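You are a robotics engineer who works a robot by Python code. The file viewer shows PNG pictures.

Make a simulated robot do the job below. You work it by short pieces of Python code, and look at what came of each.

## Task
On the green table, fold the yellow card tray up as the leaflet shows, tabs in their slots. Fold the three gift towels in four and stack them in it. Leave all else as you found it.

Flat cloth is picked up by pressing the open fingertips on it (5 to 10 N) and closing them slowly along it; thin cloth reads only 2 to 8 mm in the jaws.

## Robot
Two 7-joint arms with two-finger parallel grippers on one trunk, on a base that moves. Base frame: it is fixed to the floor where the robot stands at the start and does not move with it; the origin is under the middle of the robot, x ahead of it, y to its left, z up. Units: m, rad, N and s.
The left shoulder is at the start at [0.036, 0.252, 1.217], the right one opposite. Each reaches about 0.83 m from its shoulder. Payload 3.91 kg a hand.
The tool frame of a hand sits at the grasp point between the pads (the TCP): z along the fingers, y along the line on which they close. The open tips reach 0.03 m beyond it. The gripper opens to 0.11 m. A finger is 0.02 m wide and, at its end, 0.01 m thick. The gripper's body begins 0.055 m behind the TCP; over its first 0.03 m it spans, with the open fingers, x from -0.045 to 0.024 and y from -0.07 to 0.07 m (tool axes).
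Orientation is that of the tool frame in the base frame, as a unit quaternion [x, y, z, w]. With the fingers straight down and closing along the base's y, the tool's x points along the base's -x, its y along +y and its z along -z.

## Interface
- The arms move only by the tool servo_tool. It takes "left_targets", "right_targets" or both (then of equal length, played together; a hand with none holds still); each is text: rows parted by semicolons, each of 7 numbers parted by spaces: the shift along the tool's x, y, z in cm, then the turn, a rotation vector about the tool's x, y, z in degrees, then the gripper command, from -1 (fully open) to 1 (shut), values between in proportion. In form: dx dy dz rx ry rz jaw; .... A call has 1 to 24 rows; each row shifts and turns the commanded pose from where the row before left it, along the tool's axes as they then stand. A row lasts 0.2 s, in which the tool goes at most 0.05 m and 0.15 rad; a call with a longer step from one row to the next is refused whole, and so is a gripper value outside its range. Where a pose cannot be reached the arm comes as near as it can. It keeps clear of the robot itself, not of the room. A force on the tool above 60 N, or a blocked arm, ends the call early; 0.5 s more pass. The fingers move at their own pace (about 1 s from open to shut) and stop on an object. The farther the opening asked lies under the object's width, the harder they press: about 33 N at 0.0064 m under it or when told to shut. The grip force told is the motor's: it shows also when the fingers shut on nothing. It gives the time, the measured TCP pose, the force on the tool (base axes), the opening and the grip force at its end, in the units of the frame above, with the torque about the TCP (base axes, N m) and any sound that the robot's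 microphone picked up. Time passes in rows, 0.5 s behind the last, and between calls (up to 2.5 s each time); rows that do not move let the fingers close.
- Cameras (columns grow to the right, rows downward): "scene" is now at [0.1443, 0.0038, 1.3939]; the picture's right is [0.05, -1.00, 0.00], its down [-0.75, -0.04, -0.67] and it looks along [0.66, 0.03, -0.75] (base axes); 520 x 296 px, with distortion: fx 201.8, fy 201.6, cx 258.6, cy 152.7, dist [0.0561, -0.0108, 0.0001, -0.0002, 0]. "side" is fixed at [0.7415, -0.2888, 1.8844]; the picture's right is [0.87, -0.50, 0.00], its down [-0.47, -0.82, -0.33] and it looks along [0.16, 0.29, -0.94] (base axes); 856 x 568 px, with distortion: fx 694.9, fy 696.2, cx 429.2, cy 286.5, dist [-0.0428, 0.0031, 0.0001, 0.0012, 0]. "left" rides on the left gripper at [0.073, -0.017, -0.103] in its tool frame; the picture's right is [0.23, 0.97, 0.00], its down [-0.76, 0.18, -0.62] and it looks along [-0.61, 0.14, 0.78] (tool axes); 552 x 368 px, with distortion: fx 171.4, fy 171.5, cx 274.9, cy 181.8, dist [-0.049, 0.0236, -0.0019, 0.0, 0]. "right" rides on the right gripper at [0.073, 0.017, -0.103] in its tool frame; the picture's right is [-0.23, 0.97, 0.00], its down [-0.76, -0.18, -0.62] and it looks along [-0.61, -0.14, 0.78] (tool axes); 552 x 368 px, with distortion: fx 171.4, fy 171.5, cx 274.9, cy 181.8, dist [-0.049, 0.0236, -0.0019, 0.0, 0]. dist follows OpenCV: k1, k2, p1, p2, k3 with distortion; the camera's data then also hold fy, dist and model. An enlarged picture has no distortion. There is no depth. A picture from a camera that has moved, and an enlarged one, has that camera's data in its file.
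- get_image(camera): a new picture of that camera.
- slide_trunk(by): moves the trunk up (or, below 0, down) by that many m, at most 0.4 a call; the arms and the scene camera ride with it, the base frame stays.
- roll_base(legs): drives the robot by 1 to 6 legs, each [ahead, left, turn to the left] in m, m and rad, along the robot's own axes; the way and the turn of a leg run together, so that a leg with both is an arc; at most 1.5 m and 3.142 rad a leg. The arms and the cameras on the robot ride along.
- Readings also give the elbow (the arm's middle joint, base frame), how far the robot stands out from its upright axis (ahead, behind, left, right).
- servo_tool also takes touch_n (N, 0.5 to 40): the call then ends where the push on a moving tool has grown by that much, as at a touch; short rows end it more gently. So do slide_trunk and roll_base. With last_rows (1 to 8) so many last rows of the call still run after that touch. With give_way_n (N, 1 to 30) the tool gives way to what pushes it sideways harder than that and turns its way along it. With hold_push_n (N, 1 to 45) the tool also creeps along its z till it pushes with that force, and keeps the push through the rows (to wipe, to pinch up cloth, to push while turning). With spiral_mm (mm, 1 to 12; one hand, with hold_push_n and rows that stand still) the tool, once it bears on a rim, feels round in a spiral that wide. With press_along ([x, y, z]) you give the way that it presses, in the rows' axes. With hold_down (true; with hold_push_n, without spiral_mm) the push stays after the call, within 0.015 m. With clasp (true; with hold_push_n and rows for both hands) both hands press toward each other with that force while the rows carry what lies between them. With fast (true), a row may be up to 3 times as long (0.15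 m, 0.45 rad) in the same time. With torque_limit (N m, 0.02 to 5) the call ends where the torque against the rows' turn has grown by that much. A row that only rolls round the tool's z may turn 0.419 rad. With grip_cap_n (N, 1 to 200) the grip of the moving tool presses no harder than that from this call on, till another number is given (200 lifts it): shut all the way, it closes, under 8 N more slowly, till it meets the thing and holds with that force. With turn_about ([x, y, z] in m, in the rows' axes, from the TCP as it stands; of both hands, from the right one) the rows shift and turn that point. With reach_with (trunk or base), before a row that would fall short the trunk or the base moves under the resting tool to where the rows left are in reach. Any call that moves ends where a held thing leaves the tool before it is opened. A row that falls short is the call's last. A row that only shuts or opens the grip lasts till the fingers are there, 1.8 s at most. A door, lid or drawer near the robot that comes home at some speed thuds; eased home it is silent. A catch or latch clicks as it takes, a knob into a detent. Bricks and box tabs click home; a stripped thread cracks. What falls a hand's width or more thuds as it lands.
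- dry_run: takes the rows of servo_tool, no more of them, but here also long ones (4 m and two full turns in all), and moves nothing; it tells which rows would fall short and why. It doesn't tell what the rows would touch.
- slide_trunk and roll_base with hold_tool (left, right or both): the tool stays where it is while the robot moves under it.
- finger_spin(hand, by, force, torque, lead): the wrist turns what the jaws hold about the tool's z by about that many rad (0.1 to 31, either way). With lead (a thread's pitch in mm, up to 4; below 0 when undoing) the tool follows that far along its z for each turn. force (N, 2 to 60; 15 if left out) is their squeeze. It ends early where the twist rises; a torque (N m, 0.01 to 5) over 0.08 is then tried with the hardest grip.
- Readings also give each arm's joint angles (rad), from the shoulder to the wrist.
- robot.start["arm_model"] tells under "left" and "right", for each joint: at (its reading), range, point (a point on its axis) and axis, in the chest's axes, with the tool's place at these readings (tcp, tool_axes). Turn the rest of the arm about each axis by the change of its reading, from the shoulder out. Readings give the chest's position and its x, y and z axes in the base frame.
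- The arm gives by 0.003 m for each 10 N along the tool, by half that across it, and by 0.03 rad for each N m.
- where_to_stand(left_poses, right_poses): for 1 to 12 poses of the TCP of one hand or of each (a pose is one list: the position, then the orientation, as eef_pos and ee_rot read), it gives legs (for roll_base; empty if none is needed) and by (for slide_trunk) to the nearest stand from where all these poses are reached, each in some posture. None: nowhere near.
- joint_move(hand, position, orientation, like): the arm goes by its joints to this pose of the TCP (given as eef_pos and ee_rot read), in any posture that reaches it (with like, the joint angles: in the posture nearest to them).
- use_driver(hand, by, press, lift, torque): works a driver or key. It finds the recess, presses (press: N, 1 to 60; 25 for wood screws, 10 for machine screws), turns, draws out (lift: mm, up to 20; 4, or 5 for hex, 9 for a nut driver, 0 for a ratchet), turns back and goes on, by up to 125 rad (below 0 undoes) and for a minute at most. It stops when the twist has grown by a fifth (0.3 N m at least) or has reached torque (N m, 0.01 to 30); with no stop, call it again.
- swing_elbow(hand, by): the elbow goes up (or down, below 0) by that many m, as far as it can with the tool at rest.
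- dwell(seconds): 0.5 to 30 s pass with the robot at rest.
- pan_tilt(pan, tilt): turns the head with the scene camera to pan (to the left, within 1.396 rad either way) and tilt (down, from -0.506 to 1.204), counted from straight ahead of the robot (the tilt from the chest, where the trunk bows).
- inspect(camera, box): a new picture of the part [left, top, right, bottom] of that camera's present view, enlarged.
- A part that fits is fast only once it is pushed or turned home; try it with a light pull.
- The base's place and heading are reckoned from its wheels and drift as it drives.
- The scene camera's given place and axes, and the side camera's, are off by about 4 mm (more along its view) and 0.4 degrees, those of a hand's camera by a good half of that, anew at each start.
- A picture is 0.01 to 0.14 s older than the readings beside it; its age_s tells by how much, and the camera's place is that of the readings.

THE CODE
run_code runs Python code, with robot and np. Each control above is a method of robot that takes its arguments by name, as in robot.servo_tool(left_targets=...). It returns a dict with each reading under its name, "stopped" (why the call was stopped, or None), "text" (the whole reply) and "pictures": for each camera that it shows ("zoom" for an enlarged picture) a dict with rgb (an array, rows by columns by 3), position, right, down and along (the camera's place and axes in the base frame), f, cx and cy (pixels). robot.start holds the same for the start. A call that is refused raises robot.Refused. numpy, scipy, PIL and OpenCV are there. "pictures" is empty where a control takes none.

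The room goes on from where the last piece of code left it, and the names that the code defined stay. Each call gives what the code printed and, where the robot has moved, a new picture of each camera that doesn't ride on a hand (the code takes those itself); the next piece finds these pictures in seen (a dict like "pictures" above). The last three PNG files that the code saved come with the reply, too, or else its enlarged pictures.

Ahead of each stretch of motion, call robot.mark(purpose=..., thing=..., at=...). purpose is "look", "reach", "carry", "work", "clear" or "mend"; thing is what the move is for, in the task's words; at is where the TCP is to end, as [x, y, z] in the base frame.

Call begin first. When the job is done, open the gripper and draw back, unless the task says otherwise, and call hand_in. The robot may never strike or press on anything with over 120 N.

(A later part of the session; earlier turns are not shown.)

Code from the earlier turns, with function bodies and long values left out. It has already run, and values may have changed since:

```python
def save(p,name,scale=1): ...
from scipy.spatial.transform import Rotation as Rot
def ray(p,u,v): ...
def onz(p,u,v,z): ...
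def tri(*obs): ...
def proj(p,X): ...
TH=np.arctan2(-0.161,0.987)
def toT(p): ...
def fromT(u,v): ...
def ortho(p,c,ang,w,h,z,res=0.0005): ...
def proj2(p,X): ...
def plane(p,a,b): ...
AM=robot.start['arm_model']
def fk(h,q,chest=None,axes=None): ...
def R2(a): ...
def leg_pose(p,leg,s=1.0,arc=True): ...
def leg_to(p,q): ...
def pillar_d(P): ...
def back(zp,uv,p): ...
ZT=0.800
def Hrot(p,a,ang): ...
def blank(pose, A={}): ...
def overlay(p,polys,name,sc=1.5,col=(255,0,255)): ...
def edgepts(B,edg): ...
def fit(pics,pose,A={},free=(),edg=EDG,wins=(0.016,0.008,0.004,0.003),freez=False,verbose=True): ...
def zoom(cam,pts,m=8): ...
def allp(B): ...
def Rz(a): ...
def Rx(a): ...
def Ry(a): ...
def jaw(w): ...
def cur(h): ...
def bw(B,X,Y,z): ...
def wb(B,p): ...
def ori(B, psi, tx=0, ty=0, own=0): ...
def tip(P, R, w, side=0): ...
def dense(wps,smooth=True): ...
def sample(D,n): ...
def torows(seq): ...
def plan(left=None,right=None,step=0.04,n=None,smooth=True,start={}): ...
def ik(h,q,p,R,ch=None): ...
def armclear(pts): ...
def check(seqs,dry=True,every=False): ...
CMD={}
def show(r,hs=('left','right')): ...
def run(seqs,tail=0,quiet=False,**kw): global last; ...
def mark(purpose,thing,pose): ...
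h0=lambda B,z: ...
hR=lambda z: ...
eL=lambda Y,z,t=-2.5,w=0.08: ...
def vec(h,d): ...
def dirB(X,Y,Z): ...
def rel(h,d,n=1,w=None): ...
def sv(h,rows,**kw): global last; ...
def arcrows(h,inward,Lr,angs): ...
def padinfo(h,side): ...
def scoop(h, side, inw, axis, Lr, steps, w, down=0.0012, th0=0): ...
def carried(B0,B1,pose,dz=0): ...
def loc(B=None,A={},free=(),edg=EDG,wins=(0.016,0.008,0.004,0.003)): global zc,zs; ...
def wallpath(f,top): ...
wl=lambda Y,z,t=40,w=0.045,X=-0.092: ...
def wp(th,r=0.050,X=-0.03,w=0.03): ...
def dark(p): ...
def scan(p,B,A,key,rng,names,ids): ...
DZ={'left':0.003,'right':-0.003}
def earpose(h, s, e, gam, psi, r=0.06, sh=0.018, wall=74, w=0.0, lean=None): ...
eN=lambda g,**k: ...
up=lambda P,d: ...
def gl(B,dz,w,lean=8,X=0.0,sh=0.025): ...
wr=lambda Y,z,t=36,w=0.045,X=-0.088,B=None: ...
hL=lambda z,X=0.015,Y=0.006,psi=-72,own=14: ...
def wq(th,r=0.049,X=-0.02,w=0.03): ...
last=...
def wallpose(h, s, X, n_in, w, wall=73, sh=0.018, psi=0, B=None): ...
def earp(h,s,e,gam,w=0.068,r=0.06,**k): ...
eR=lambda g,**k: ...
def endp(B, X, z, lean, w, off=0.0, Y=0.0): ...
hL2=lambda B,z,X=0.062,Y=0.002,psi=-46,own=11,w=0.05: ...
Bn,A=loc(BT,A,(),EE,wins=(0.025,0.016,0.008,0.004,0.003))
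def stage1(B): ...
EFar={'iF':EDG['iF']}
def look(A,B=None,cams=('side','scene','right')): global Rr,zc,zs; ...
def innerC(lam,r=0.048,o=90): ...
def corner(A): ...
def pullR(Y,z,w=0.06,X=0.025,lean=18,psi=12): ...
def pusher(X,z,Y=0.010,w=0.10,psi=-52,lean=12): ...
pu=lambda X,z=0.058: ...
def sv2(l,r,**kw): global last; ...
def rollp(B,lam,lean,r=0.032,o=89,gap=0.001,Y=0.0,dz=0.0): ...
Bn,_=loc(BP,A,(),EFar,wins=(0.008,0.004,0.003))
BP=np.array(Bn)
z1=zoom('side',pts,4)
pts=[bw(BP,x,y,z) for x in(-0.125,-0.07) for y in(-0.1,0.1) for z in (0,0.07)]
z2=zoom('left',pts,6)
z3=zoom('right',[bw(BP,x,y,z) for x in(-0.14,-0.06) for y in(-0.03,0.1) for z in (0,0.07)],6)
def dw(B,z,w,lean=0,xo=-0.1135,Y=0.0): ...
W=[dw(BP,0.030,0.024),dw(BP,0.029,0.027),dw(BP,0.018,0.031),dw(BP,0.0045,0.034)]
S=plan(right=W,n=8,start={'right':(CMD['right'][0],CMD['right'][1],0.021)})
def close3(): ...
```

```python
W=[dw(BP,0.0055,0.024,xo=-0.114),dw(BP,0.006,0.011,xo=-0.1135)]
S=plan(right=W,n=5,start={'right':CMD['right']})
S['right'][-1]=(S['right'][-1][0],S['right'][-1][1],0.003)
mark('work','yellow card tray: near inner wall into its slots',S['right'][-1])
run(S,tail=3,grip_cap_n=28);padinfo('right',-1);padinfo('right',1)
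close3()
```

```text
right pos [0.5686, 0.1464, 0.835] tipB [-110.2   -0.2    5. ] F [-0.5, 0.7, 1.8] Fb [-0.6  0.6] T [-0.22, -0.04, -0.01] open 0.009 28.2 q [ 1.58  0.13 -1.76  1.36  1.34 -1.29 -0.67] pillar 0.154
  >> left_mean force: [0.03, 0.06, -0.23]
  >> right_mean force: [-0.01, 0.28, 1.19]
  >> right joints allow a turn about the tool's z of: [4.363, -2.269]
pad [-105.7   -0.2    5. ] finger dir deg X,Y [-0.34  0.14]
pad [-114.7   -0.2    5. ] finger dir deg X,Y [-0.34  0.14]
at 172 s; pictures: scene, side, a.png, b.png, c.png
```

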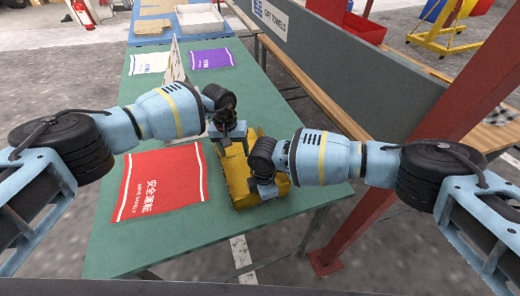

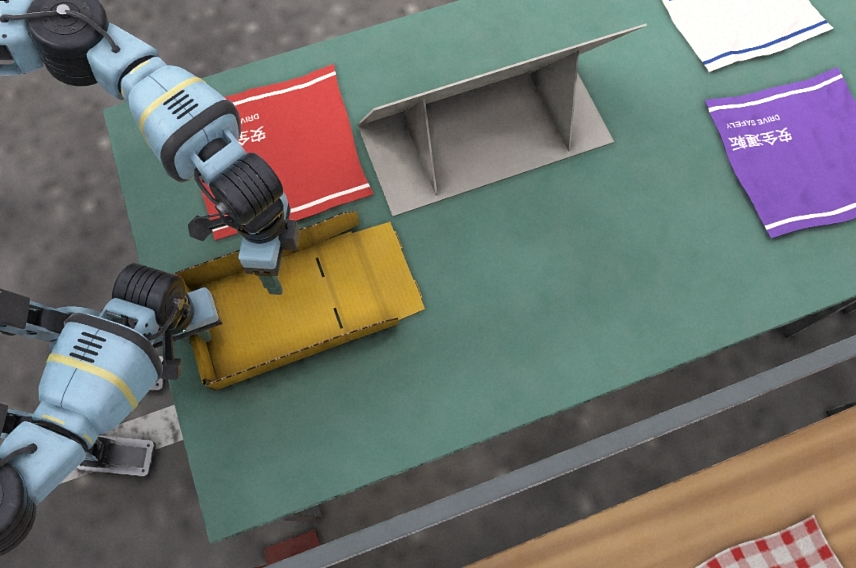

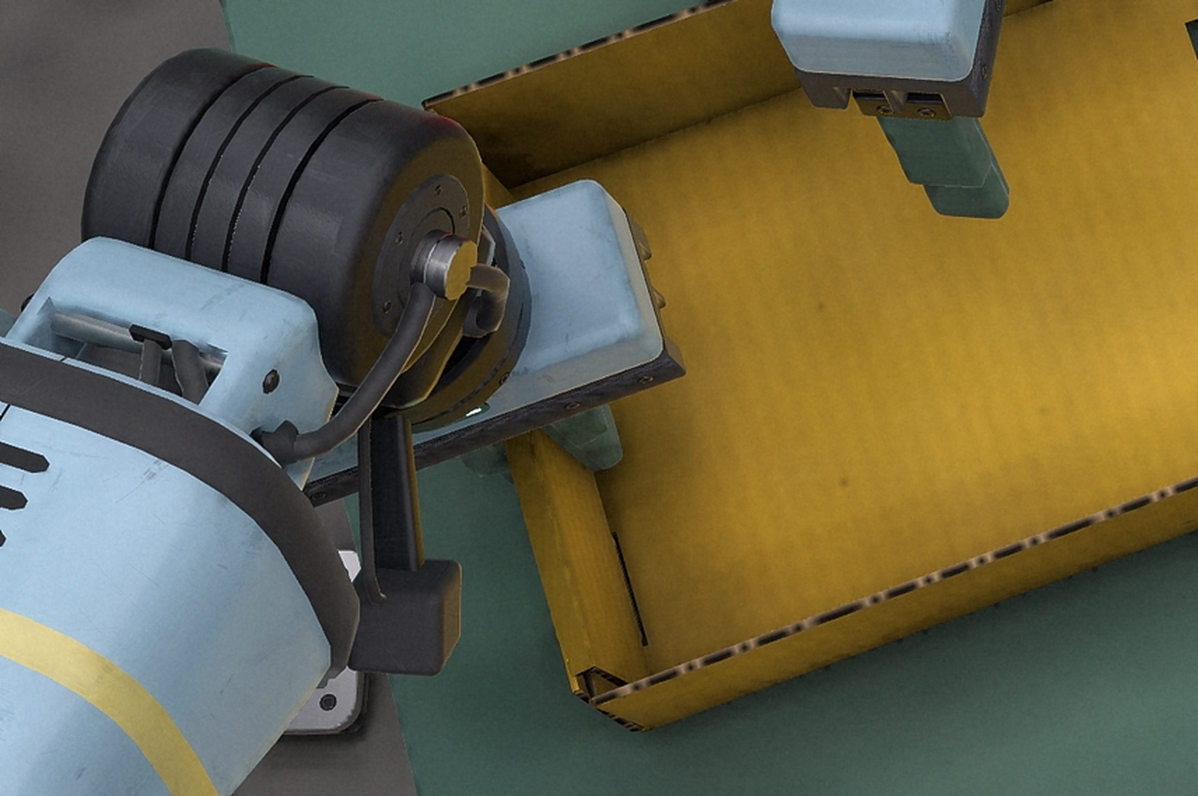

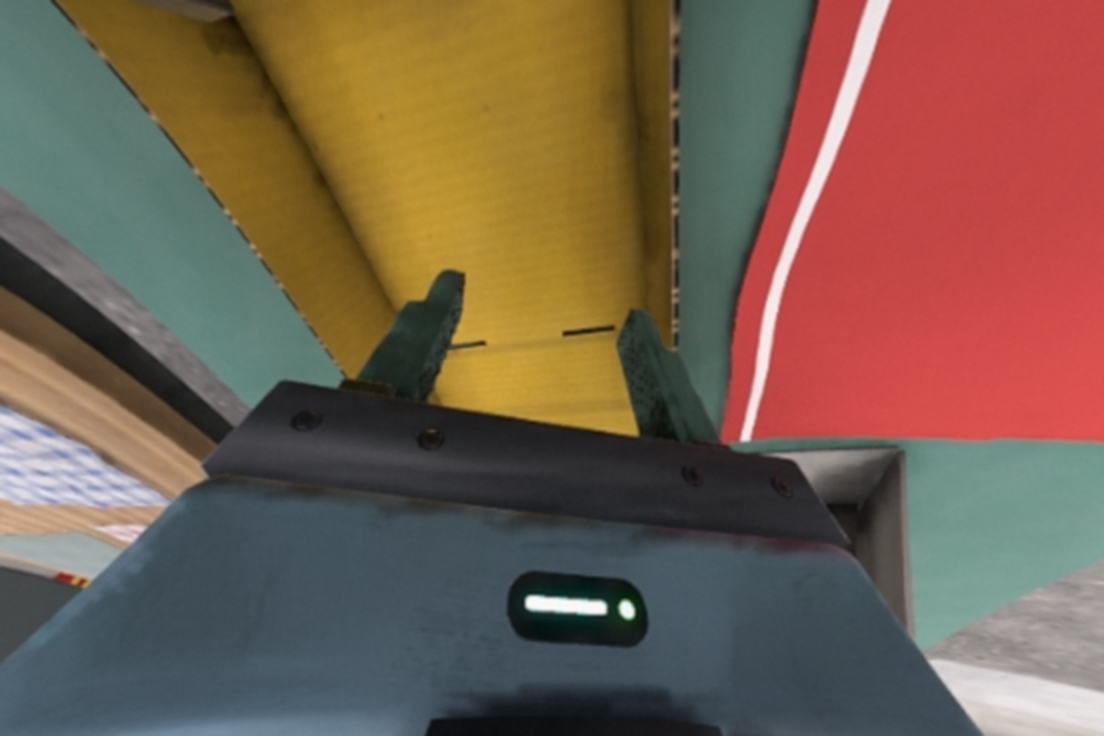

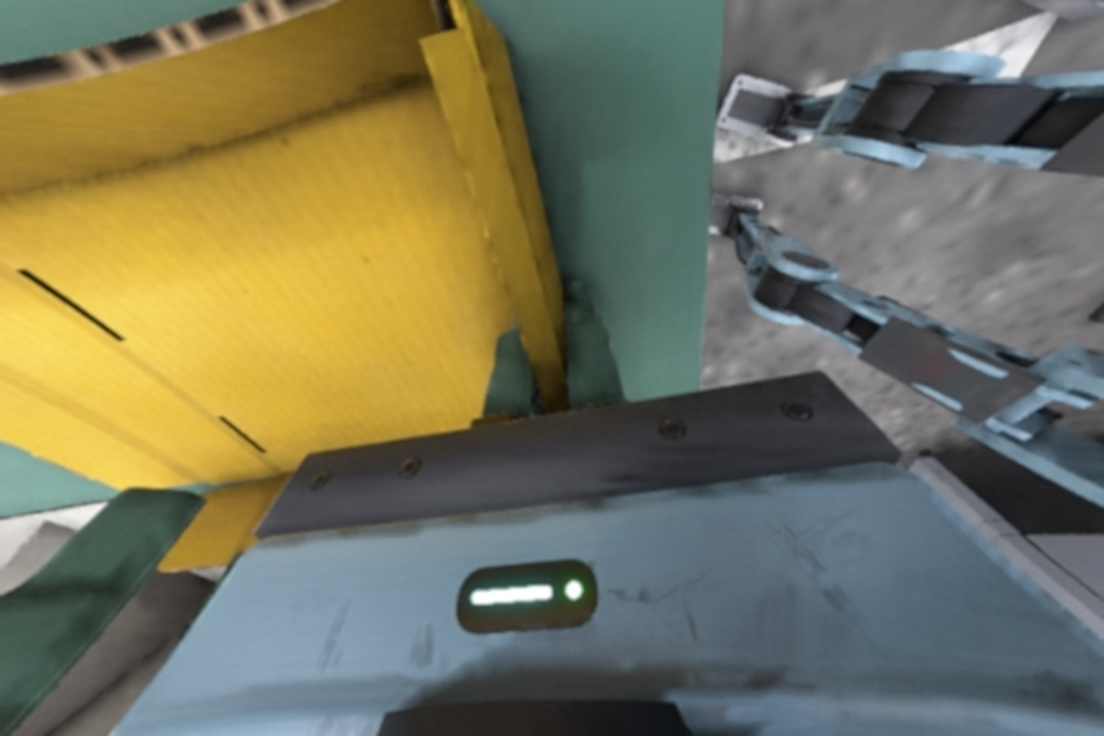

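```python
Bn,_=loc(BP,A,(),EFar,wins=(0.008,0.004,0.003));print(wb(BP,[*Bn[:2],ZT]))
BP=np.array(Bn)
A.update(wL=82,wR=82,eLN=90,eRN=90,oN=90,iN=180,dN=-20)
pts=[bw(BP,x,y,z) for x in(-0.12,-0.095) for y in(-0.1,-0.04) for z in (0,0.07)]
z1=zoom('side',pts,4);save(z1,'a.png',1.4);overlay(z1,blank(BP,A),'b.png',1.4)
pts=[bw(BP,x,y,z) for x in(-0.12,-0.095) for y in(-0.1,0.1) for z in (0,0.07)]
z2=zoom('scene',pts,4);save(z2,'c.png',2.2)
```

```text
n 19 mad mm 0.07 [ 0.6761  0.131  -0.1523  0.8015] deg -8.73 {}
 table [0.1754 0.3077] 0.5
[-0.0014  0.0007  0.    ]
at 172 s; pictures: a.png, b.png, c.png
```

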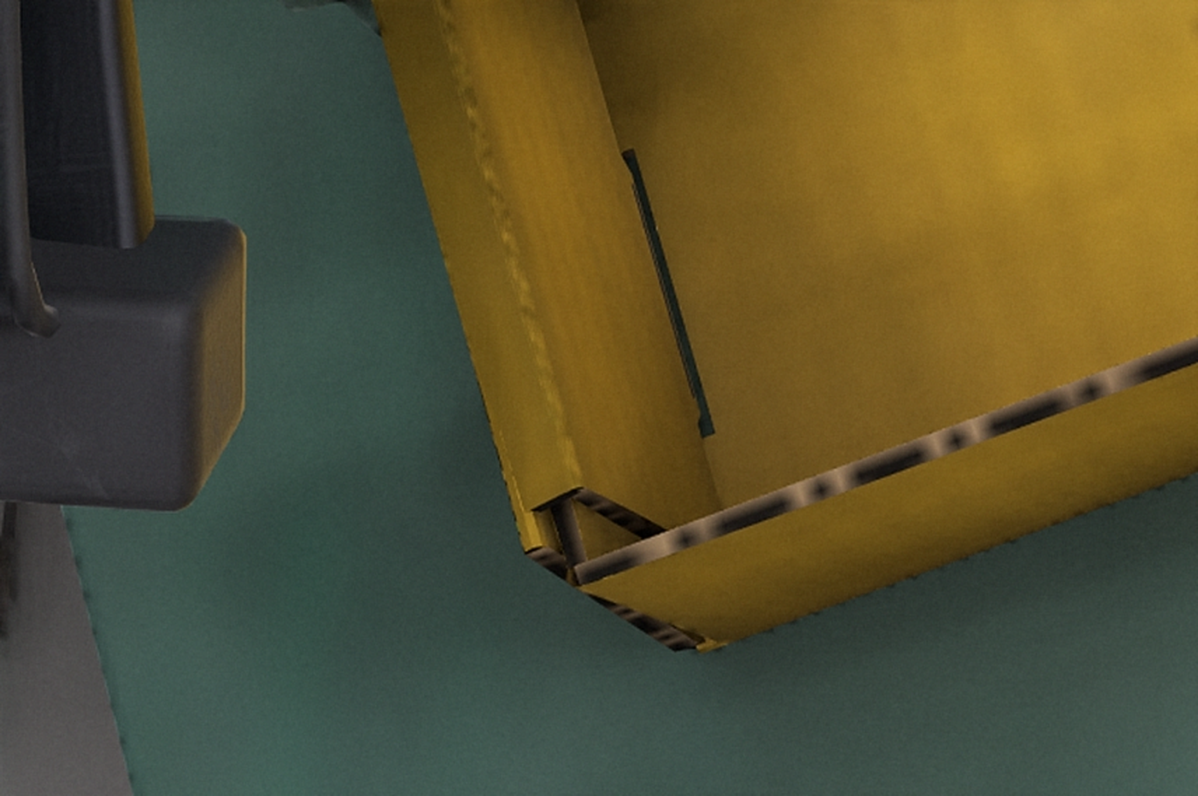

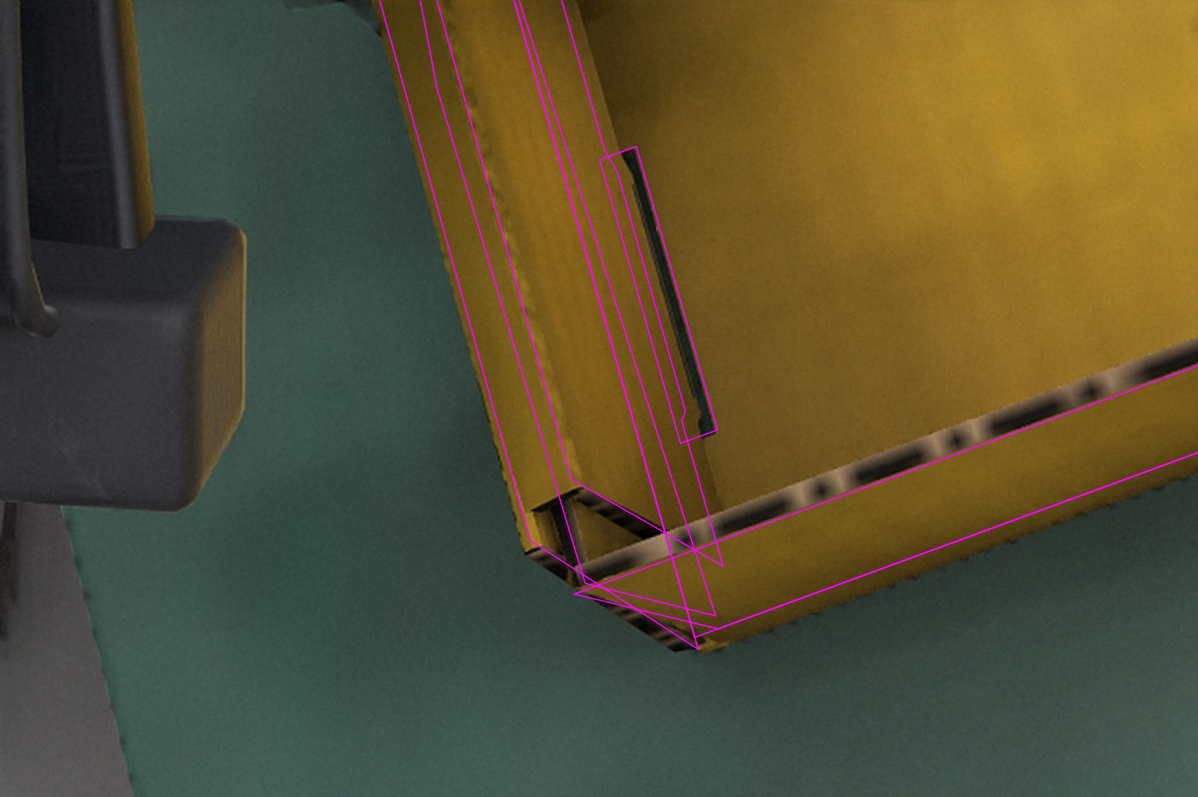

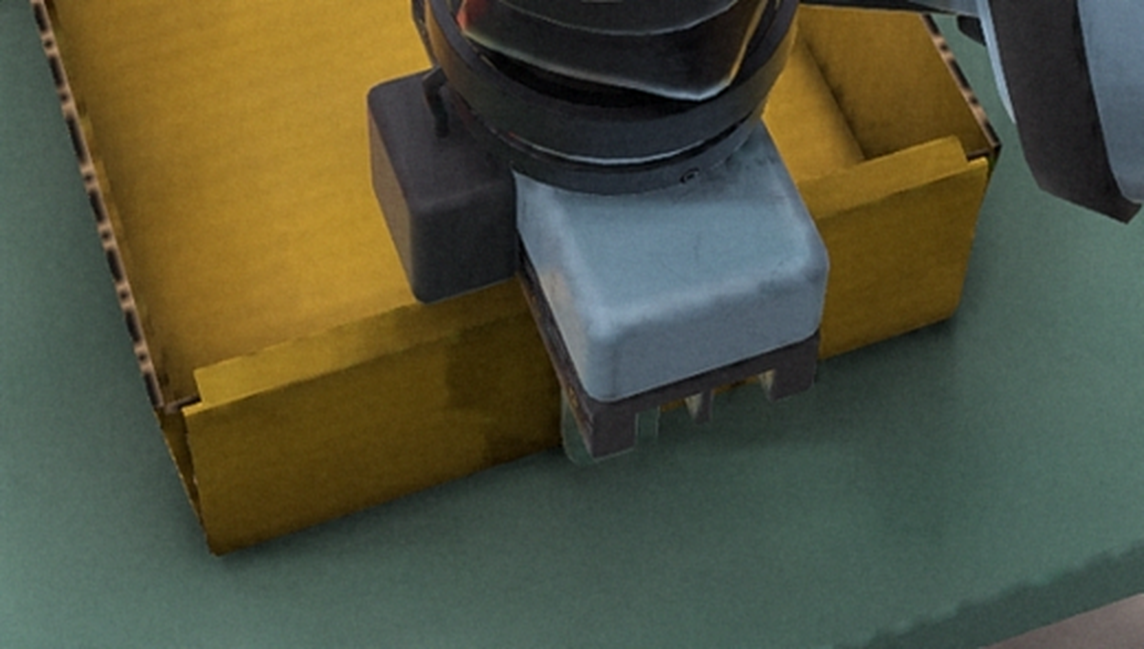

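```python
mark('work','yellow card tray: near tabs down into their slots',cur('right')[0]-[0,0,0.003])
r=sv('right',rel('right',[0,0,0],8),hold_push_n=30,grip_cap_n=15);padinfo('right',-1)
def ridge():
    pts=[bw(BP,x,y,z) for x in(-0.12,-0.095) for y in(-0.1,-0.04) for z in (0,0.07)]
    z1=zoom('side',pts,4);save(z1,'a.png',1.4)
    pts=[bw(BP,x,y,z) for x in(-0.12,-0.095) for y in(-0.1,0.1) for z in (0,0.07)]
    z2=zoom('scene',pts,4);save(z2,'c.png',2.2)
ridge()
```

```text
right pos [0.5693, 0.1469, 0.8292] tipB [-108.2   -0.4   -0.8] F [-4.3, -3.6, 29.6] Fb [-3.7 -4.2] T [-0.11, 0.02, 0.05] open 0.0094 15.6 q [ 1.56  0.12 -1.76  1.33  1.33 -1.29 -0.69] pillar 0.157
  >> left_mean force: [-0.02, 0.1, -0.14]
  >> right_mean force: [-3.24, -2.08, 22.08]
  >> right joints allow a turn about the tool's z of: [4.363, -2.269]
  >> heard: click, click
pad [-103.5   -0.4   -0.8] finger dir deg X,Y [-0.34  0.14]
at 174 s; pictures: scene, side, a.png, c.png
```

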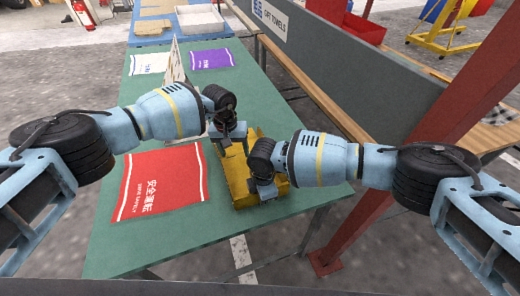

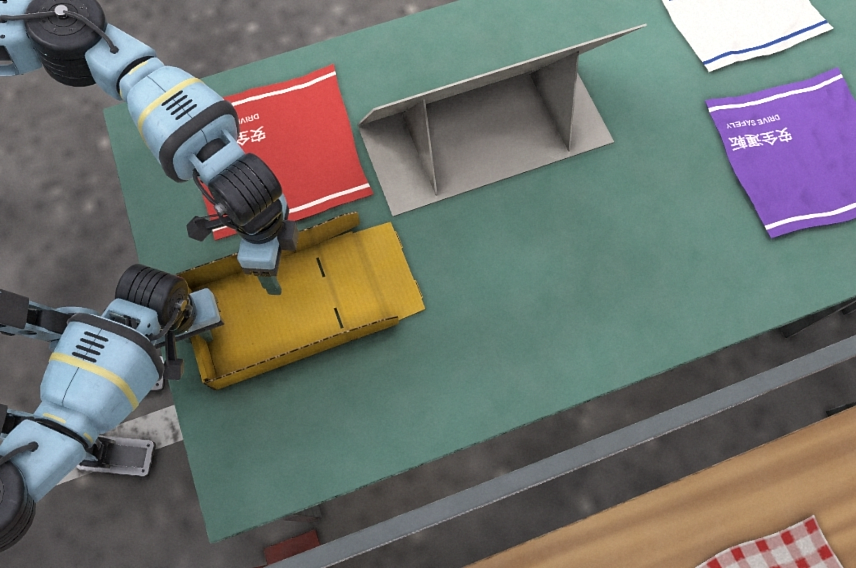

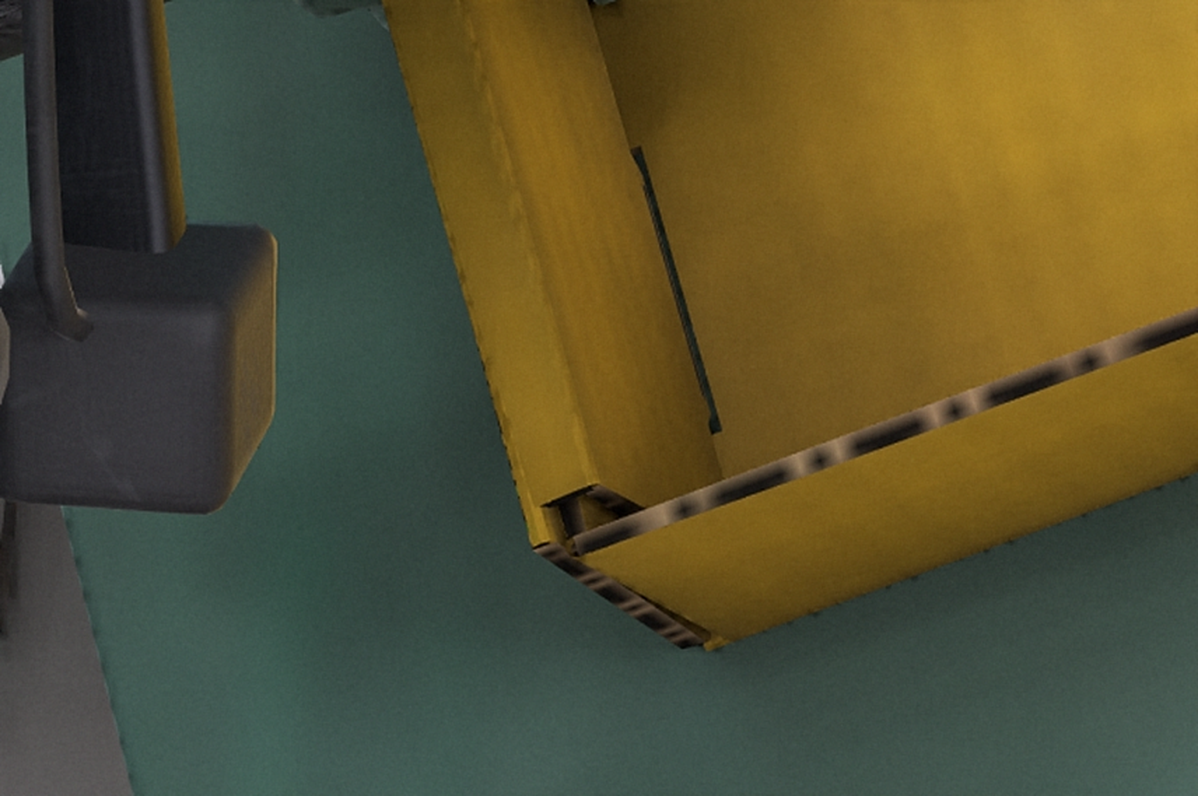

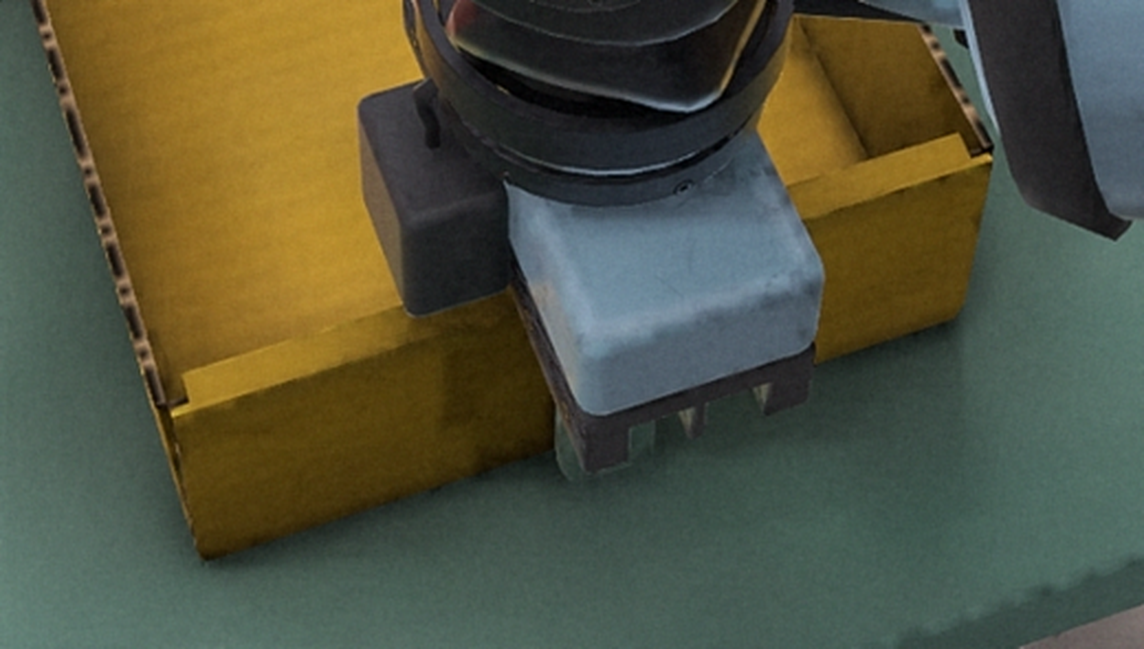

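```python
print(robot.start.keys())
print(robot.start['text'][:3000] if 'text' in robot.start else '')
g0=cur('right')
for u in (0.07,0.09,0.11,0.16):
    B1=np.array([*fromT(u,0.295),TH-np.pi]);g=carried(BP,B1,g0)
    q,e,pts=ik('right',last['right_joint angles']+np.array([0,0,0,-0.5,0,0,2.5]),g[0],g[1]);print(u,e,q.round(2),np.linalg.norm(pts[5]-pts[1]))
    print(robot.where_to_stand(right_poses=[[*g[0],*Rot.from_matrix(g[1]).as_quat()]])['text'][:400])
print(np.array(AM['left']['range']),np.array(AM['right']['range']))
```

```text
dict_keys(['stopped', 'text', 'time_s', 'left_eef_pos', 'left_ee_rot', 'left_wrist_force', 'left_ft_torque', 'left_opening', 'left_finger_force', 'left_joint angles', 'left_elbow', 'right_eef_pos', 'right_ee_rot', 'right_wrist_force', 'right_ft_torque', 'right_opening', 'right_finger_force', 'right_joint angles', 'right_elbow', 'trunk travel left (down, up)', 'robot x, y, heading', 'stands out', 'chest position', 'chest axes', 'head pan, tilt', 'pictures', 'arm_model'])
time_s: 0.0
left_eef_pos: [0.458, 0.1752, 1.0339]
left_ee_rot: [0.004, 1.0, 0.001, 0.001]
left_wrist_force: [0.0, 0.0, 0.0]
left_ft_torque: [0.0, 0.0, 0.0]
left_opening: 0.11
left_finger_force: 0.0
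left_joint angles: [2.021, 0.696, -1.744, 1.871, -1.482, 1.468, -1.991]
left_elbow: [0.308, 0.443, 1.2539]
right_eef_pos: [0.2801, -0.1062, 0.9909]
right_ee_rot: [0.002, 1.0, -0.002, -0.003]
right_wrist_force: [0.0, 0.0, 0.0]
right_ft_torque: [0.0, 0.0, 0.0]
right_opening: 0.11
right_finger_force: 0.0
right_joint angles: [1.473, 0.559, -1.333, 2.403, 1.367, -1.829, 1.782]
right_elbow: [0.3139, -0.404, 1.1091]
trunk travel left (down, up): [-0.471, 0.043]
robot x, y, heading: [0.0031, -0.0, -0.001]
stands out: [0.51, 0.28, 0.51, 0.47]
chest position: [0.0171, -0.0001, 1.2224]
chest axes: [[0.9565, 0.0, -0.2916], [0.0, 1.0, 0.0], [0.2916, 0.0, 0.9565]]
head pan, tilt: [0.049, 0.843]
0.07 0.0001620441817956382 [ 1.53 -0.3  -1.65  0.36  1.42 -1.27  1.88] 0.6404812144345906
legs: [[0.075, 0.075, 0.0]]
by: -0.1
0.09 0.04669975001185625 [ 1.51 -0.38 -1.65  0.05  1.49 -1.26  1.69] 0.6413740265172152
legs: [[0.075, 0.075, 0.0]]
by: -0.1
0.11 0.07957717907664537 [ 1.62 -0.05 -1.81  0.88  1.6  -1.18  2.14] 0.6045803296010012
legs: [[0.15, 0.0, 0.0]]
by: -0.1
0.16 0.2348390936042656 [ 1.72 -0.16 -2.07  0.9   2.11 -1.26  1.99] 0.6027426693812564
legs: [[0.15, 0.075, 0.0]]
by: -0.1
[[-1.1519  2.9671]
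 [-0.4014  2.5656]
 [-2.5656  2.5656]
 [ 0.0349  2.5133]
 [-2.8623  2.8623]
 [-2.0071  2.0071]
 [-3.002   3.002 ]] [[-1.1519  2.9671]
 [-0.4014  2.5656]
 [-2.5656  2.5656]
 [ 0.0349  2.5133]
 [-2.8623  2.8623]
 [-2.0071  2.0071]
 [-3.002   3.002 ]]
at 174 s; pictures: scene, side
```

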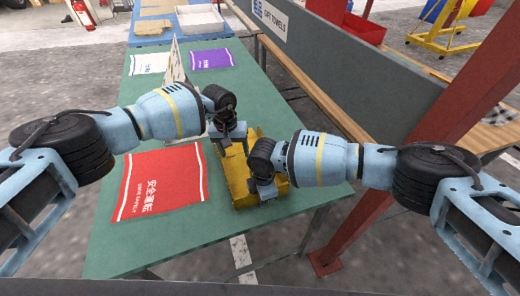

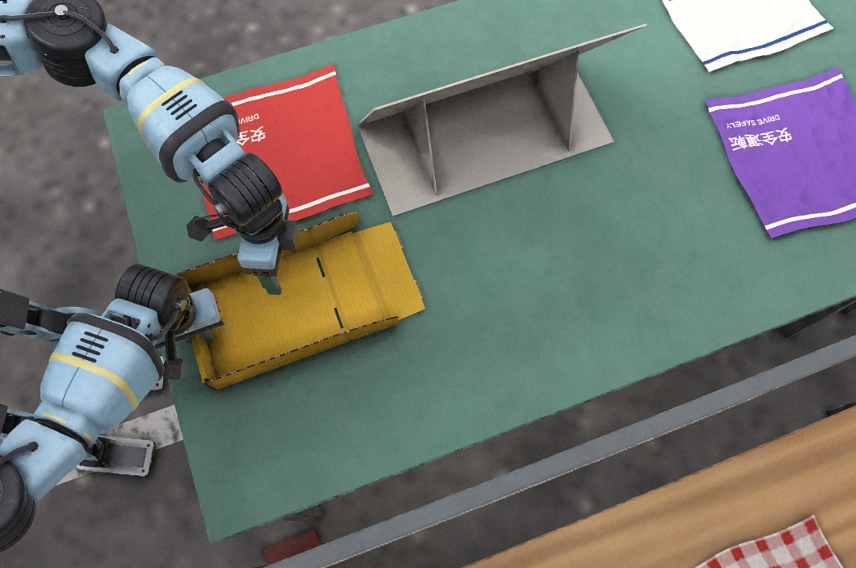

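```python
A.update(wL=85,wR=85,dN=0)
B1=np.array([*fromT(0.165,0.322),TH+np.pi])          # old frame, turned
BN=np.array([B1[0],B1[1],TH])                          # new frame: flat flap is -X
def earR(B,s,gam,z=0.034,r=0.058,lean=20,w=0.0):
    g=np.radians(gam);return tip(bw(B,-0.1097-r*np.cos(g),s*(0.0888+0.003-r*np.sin(g)),z+DZ['right']),ori(B,90,ty=-lean),w)
p,R,_=cur('right');s0=(p-[0,0,0.008],R,0.003)
wait=tip(bw(BN,-0.215,-0.14,0.12),ori(BN,90,ty=-20),0.0)
Rs=[s0,(p+[0,0,0.000],R,0.016),(p+[0,0,0.002],R,0.03),(p+[0,0,0.006],R,0.034)]
Rs+=plan(right=[(p+[0,0,0.05],R,0.034),(p+[-0.005,0,0.09],R,0.03),wait],n=9,start={'right':Rs[-1]})['right'][1:]
gL=gl(BP,0,0.03,lean=3,X=0.068,sh=0.027)
c=cur('left')
Ls=plan(left=[(c[0]+[0.003,0.008,0.016],c[1],0.06),gl(BP,0.06,0.04,lean=3,X=0.066,sh=0.027),gl(BP,0.03,0.03,lean=3,X=0.068,sh=0.027),gL],n=12)['left']
S={'left':Ls,'right':Rs};check(S)
def turnB(t):
    u=0.1754+(0.165-0.1754)*t-0.045*np.sin(np.pi*min(1,t/0.8))**0.7*(t<0.8)-0*t;v=0.3077+(0.322-0.3077)*t
    return np.array([*fromT(u,v),BP[2]+(B1[2]-BP[2])*t])
q=last['left_joint angles']
for s in Ls[1:]: q,e,pts=ik('left',q,s[0],s[1])
for t in np.linspace(0,1,13):
    B=turnB(t);g=carried(BP,B,gL,0.02*(0<t<1));q,e,pts=ik('left',q,g[0],g[1])
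    P=np.array([toT(x) for k,v in blank(B,A).items() for x in v]);m=P[:,1]>0.385
    print('%.2f'%t,toT(B).round(3),'e %.4f'%e,q.round(2),'ext %.3f'%np.linalg.norm(pts[5]-pts[1]),'max u by stand %.3f'%P[m,0].max())
```

```text
left rows 12 ikerr 0.0001 pillar 0.486 q [ 1.6   0.36 -1.62  1.05 -1.7   1.28 -2.05] elbow [0.08 0.66] 1.13 ext 0.584
right rows 12 ikerr 0.0000 pillar 0.118 q [ 1.75  0.83 -1.77  2.29  1.   -1.27 -0.38] elbow [-0.29 -0.08] 1.18 ext 0.319
every row is in reach
0.00 [0.175 0.308] e 0.0000 [ 1.6   0.36 -1.62  1.05 -1.7   1.28 -2.05] ext 0.584 max u by stand 0.419
0.08 [0.154 0.309] e 0.0000 [ 1.62  0.5  -1.64  1.39 -1.75  1.3  -1.57] ext 0.530 max u by stand 0.384
0.17 [0.142 0.31 ] e 0.0000 [ 1.61  0.56 -1.65  1.59 -1.81  1.32 -1.16] ext 0.491 max u by stand 0.371
0.25 [0.133 0.311] e 0.0000 [ 1.59  0.57 -1.65  1.73 -1.87  1.35 -0.77] ext 0.460 max u by stand 0.364
0.33 [0.128 0.312] e 0.0000 [ 1.57  0.55 -1.65  1.82 -1.92  1.39 -0.4 ] ext 0.440 max u by stand 0.321
0.42 [0.126 0.314] e 0.0000 [ 1.54  0.5  -1.63  1.86 -1.96  1.45 -0.05] ext 0.431 max u by stand 0.269
0.50 [0.128 0.315] e 0.0000 [ 1.51  0.42 -1.61  1.85 -1.98  1.5   0.26] ext 0.434 max u by stand 0.221
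0.58 [0.132 0.316] e 0.0000 [ 1.49  0.34 -1.58  1.78 -1.99  1.55  0.53] ext 0.449 max u by stand 0.194
0.67 [0.141 0.317] e 0.0000 [ 1.47  0.25 -1.54  1.67 -2.    1.58  0.76] ext 0.474 max u by stand 0.167
0.75 [0.153 0.318] e 0.0000 [ 1.46  0.16 -1.5   1.52 -2.    1.6   0.94] ext 0.506 max u by stand 0.141
0.83 [0.167 0.32 ] e 0.0000 [ 1.46  0.07 -1.46  1.33 -2.    1.6   1.09] ext 0.542 max u by stand 0.118
0.92 [0.166 0.321] e 0.0000 [ 1.46 -0.02 -1.42  1.14 -2.02  1.59  1.26] ext 0.571 max u by stand 0.083
1.00 [0.165 0.322] e 0.0001 [ 1.45 -0.13 -1.39  0.88 -2.04  1.53  1.37] ext 0.605 max u by stand 0.279
at 174 s; pictures: scene, side
```

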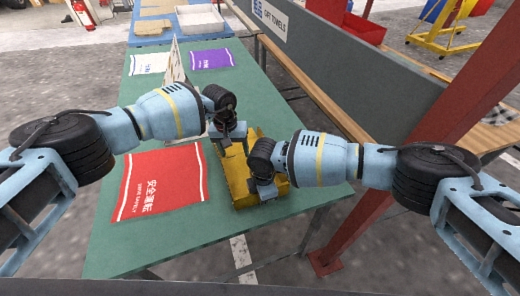

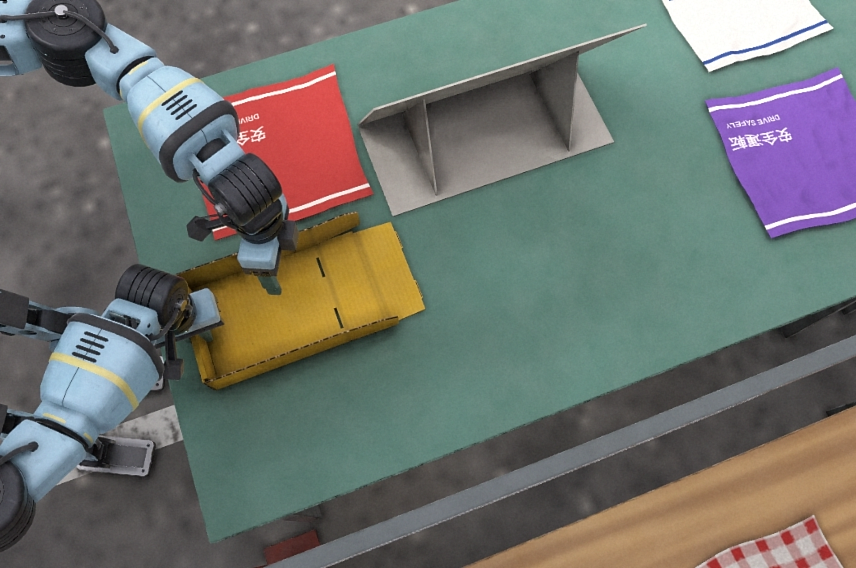

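```python
mark('reach','yellow card tray: long wall, to turn the tray',gL)
run(S,grip_cap_n=200)
Bn,_=loc(BP,A,(),EFar,wins=(0.008,0.004,0.003));print(wb(BP,[*Bn[:2],ZT]))
pts=[bw(BP,x,y,z) for x in(-0.12,-0.08) for y in(-0.1,0.1) for z in (0,0.07)]
z1=zoom('side',pts,4);save(z1,'a.png',1.4)
L=robot.get_image(camera='left')['pictures']['left'];save(L,'b.png',2)
```

```text
left pos [0.7593, 0.2117, 0.8614] tipB [69.9 90.8 31.4] F [0.0, 0.1, 0.2] Fb [-0.   0.1] T [-0.02, 0.02, 0.01] open 0.0292 0.0 q [ 1.6   0.36 -1.61  1.05 -1.7   1.28 -2.05] pillar 0.713
right pos [0.4224, 0.0455, 0.9437] tipB [-227.7 -123.1  115.5] F [-0.3, 0.0, 0.1] Fb [-0.3 -0. ] T [-0.01, -0.03, 0.02] open 0.0 26.1 q [ 1.72  0.83 -1.76  2.3   0.98 -1.28 -0.38] pillar 0.213
  >> left joints allow a turn about the tool's z of: [0.873, -5.061]
  >> right joints allow a turn about the tool's z of: [4.014, -2.967]
n 19 mad mm 0.06 [ 0.683   0.1301 -0.1512  0.8015] deg -8.66 {}
 table [0.1823 0.308 ] 0.6
[0.0069 0.0002 0.    ]
at 178 s; pictures: scene, side, a.png, b.png
```

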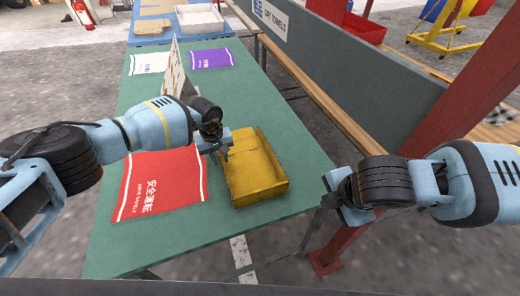

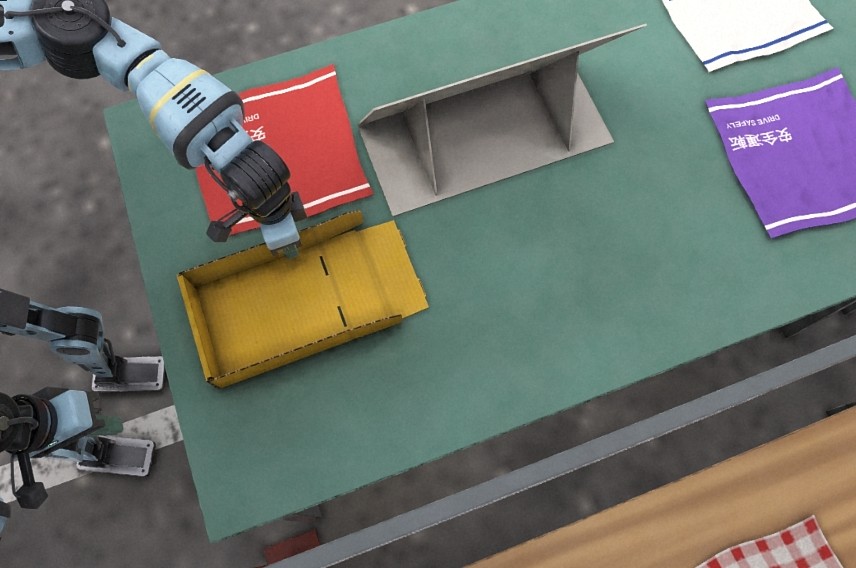

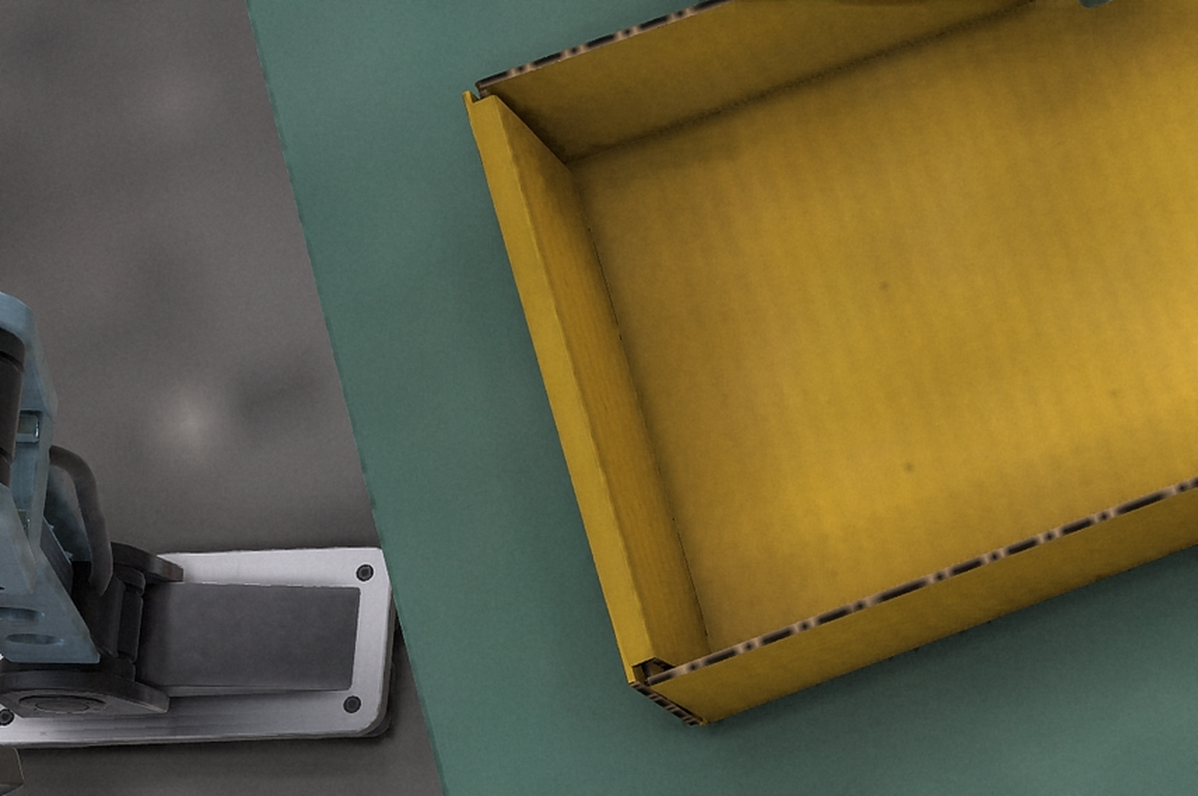

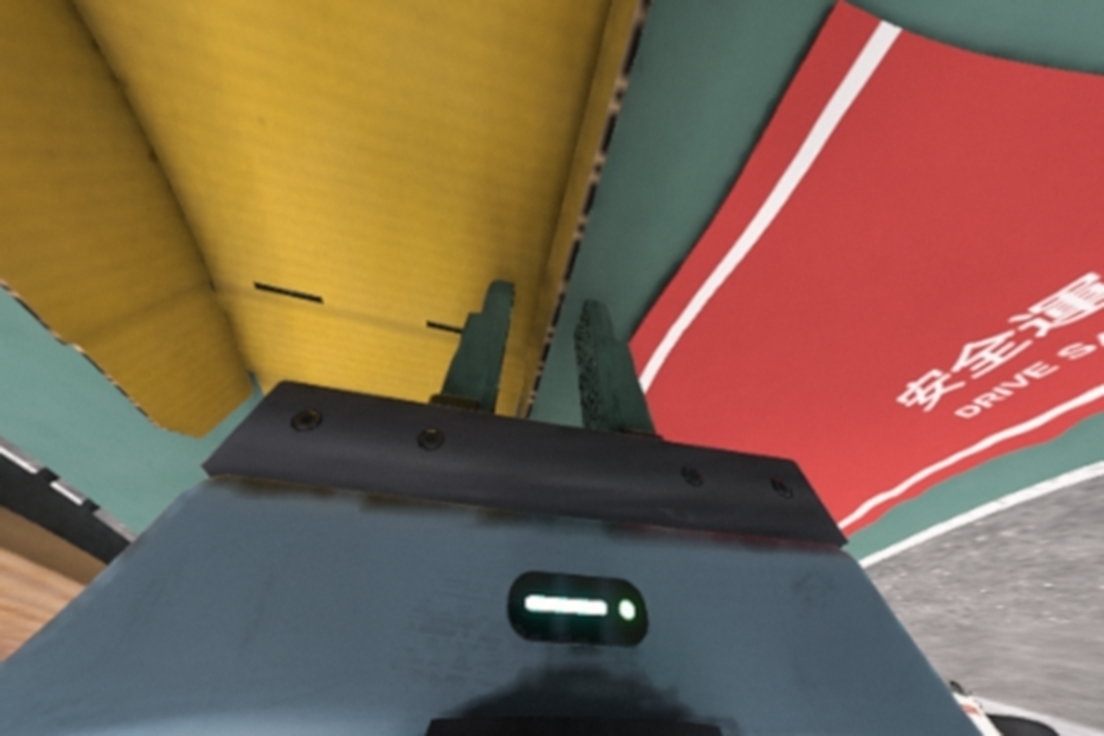

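```python
BP=np.array(Bn);g=(CMD['left'][0],CMD['left'][1],0.0)
mark('reach','yellow card tray: long wall',g)
r=sv('left',rel('left',[0,0,0],1,w=0.0),grip_cap_n=12)
if last['left_opening']>0.006: r=sv('left',rel('left',[0,0,0],2))
CMD['left']=g
B1=np.array([*fromT(0.162,0.324),TH+np.pi]);BN=np.array([B1[0],B1[1],TH])
u0,v0=toT(BP)
def turnB(t):
    u=u0+(0.162-u0)*t-0.042*np.sin(np.pi*min(1,t/0.95))**0.7*(t<0.95);v=v0+(0.324-v0)*t
    return np.array([*fromT(u,v),BP[2]+(B1[2]-BP[2])*t])
Bs=np.array([*fromT(u0-0.008,v0),BP[2]])
W=[carried(BP,Bs,g,0.014)]+[carried(BP,turnB(t),g,0.022) for t in np.linspace(1/12,11/12,11)]+[carried(BP,turnB(0.985),g,0.014),carried(BP,B1,g,0.0005)]
S=plan(left=W,start={'left':g},step=0.04);check(S)
```

```text
left pos [0.7588, 0.2119, 0.8617] tipB [62.6 90.7 31.7] F [0.5, 0.1, 2.8] Fb [0.5 0.2] T [0.07, 0.13, -0.04] open 0.0024 18.4 q [ 1.6   0.36 -1.61  1.05 -1.7   1.28 -2.05] pillar 0.714
  >> left_mean force: [0.32, -0.12, 0.64]
  >> right_mean force: [-0.16, 0.06, -0.04]
  >> left joints allow a turn about the tool's z of: [0.873, -5.061]
left rows 27 ikerr 0.0000 pillar 0.288 q [ 1.44 -0.13 -1.37  0.88 -2.06  1.54  1.36] elbow [0.01 0.52] 1.09 ext 0.604
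every row is in reach
at 180 s; pictures: scene, side
```

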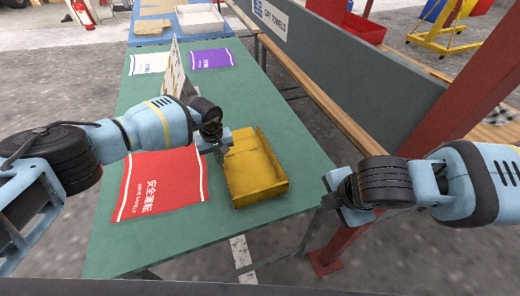

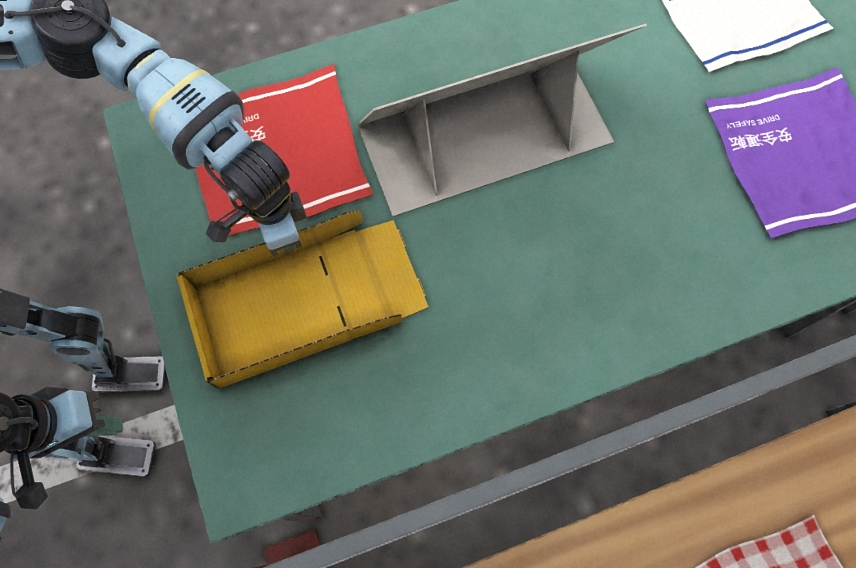

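```python
mark('carry','yellow card tray: turn end for end',S['left'][-1])
run(S,tail=0)
BP=BN.copy()
A=dict(wL=86,wR=86,eLF=90,eRF=90,oF=90,iF=180)
look(A,cams=('side','scene'))
```

```text
left pos [0.5911, 0.068, 0.8629] tipB [-81.5 -73.8  32.9] F [0.8, 0.6, 3.2] Fb [0.7 0.7] T [0.01, 0.22, -0.03] open 0.0025 13.5 q [ 1.45 -0.12 -1.37  0.89 -2.06  1.54  1.36] pillar 0.565
  >> left joints allow a turn about the tool's z of: [4.363, -1.745]
at 187 s; pictures: scene, side, a.png, b.png
```

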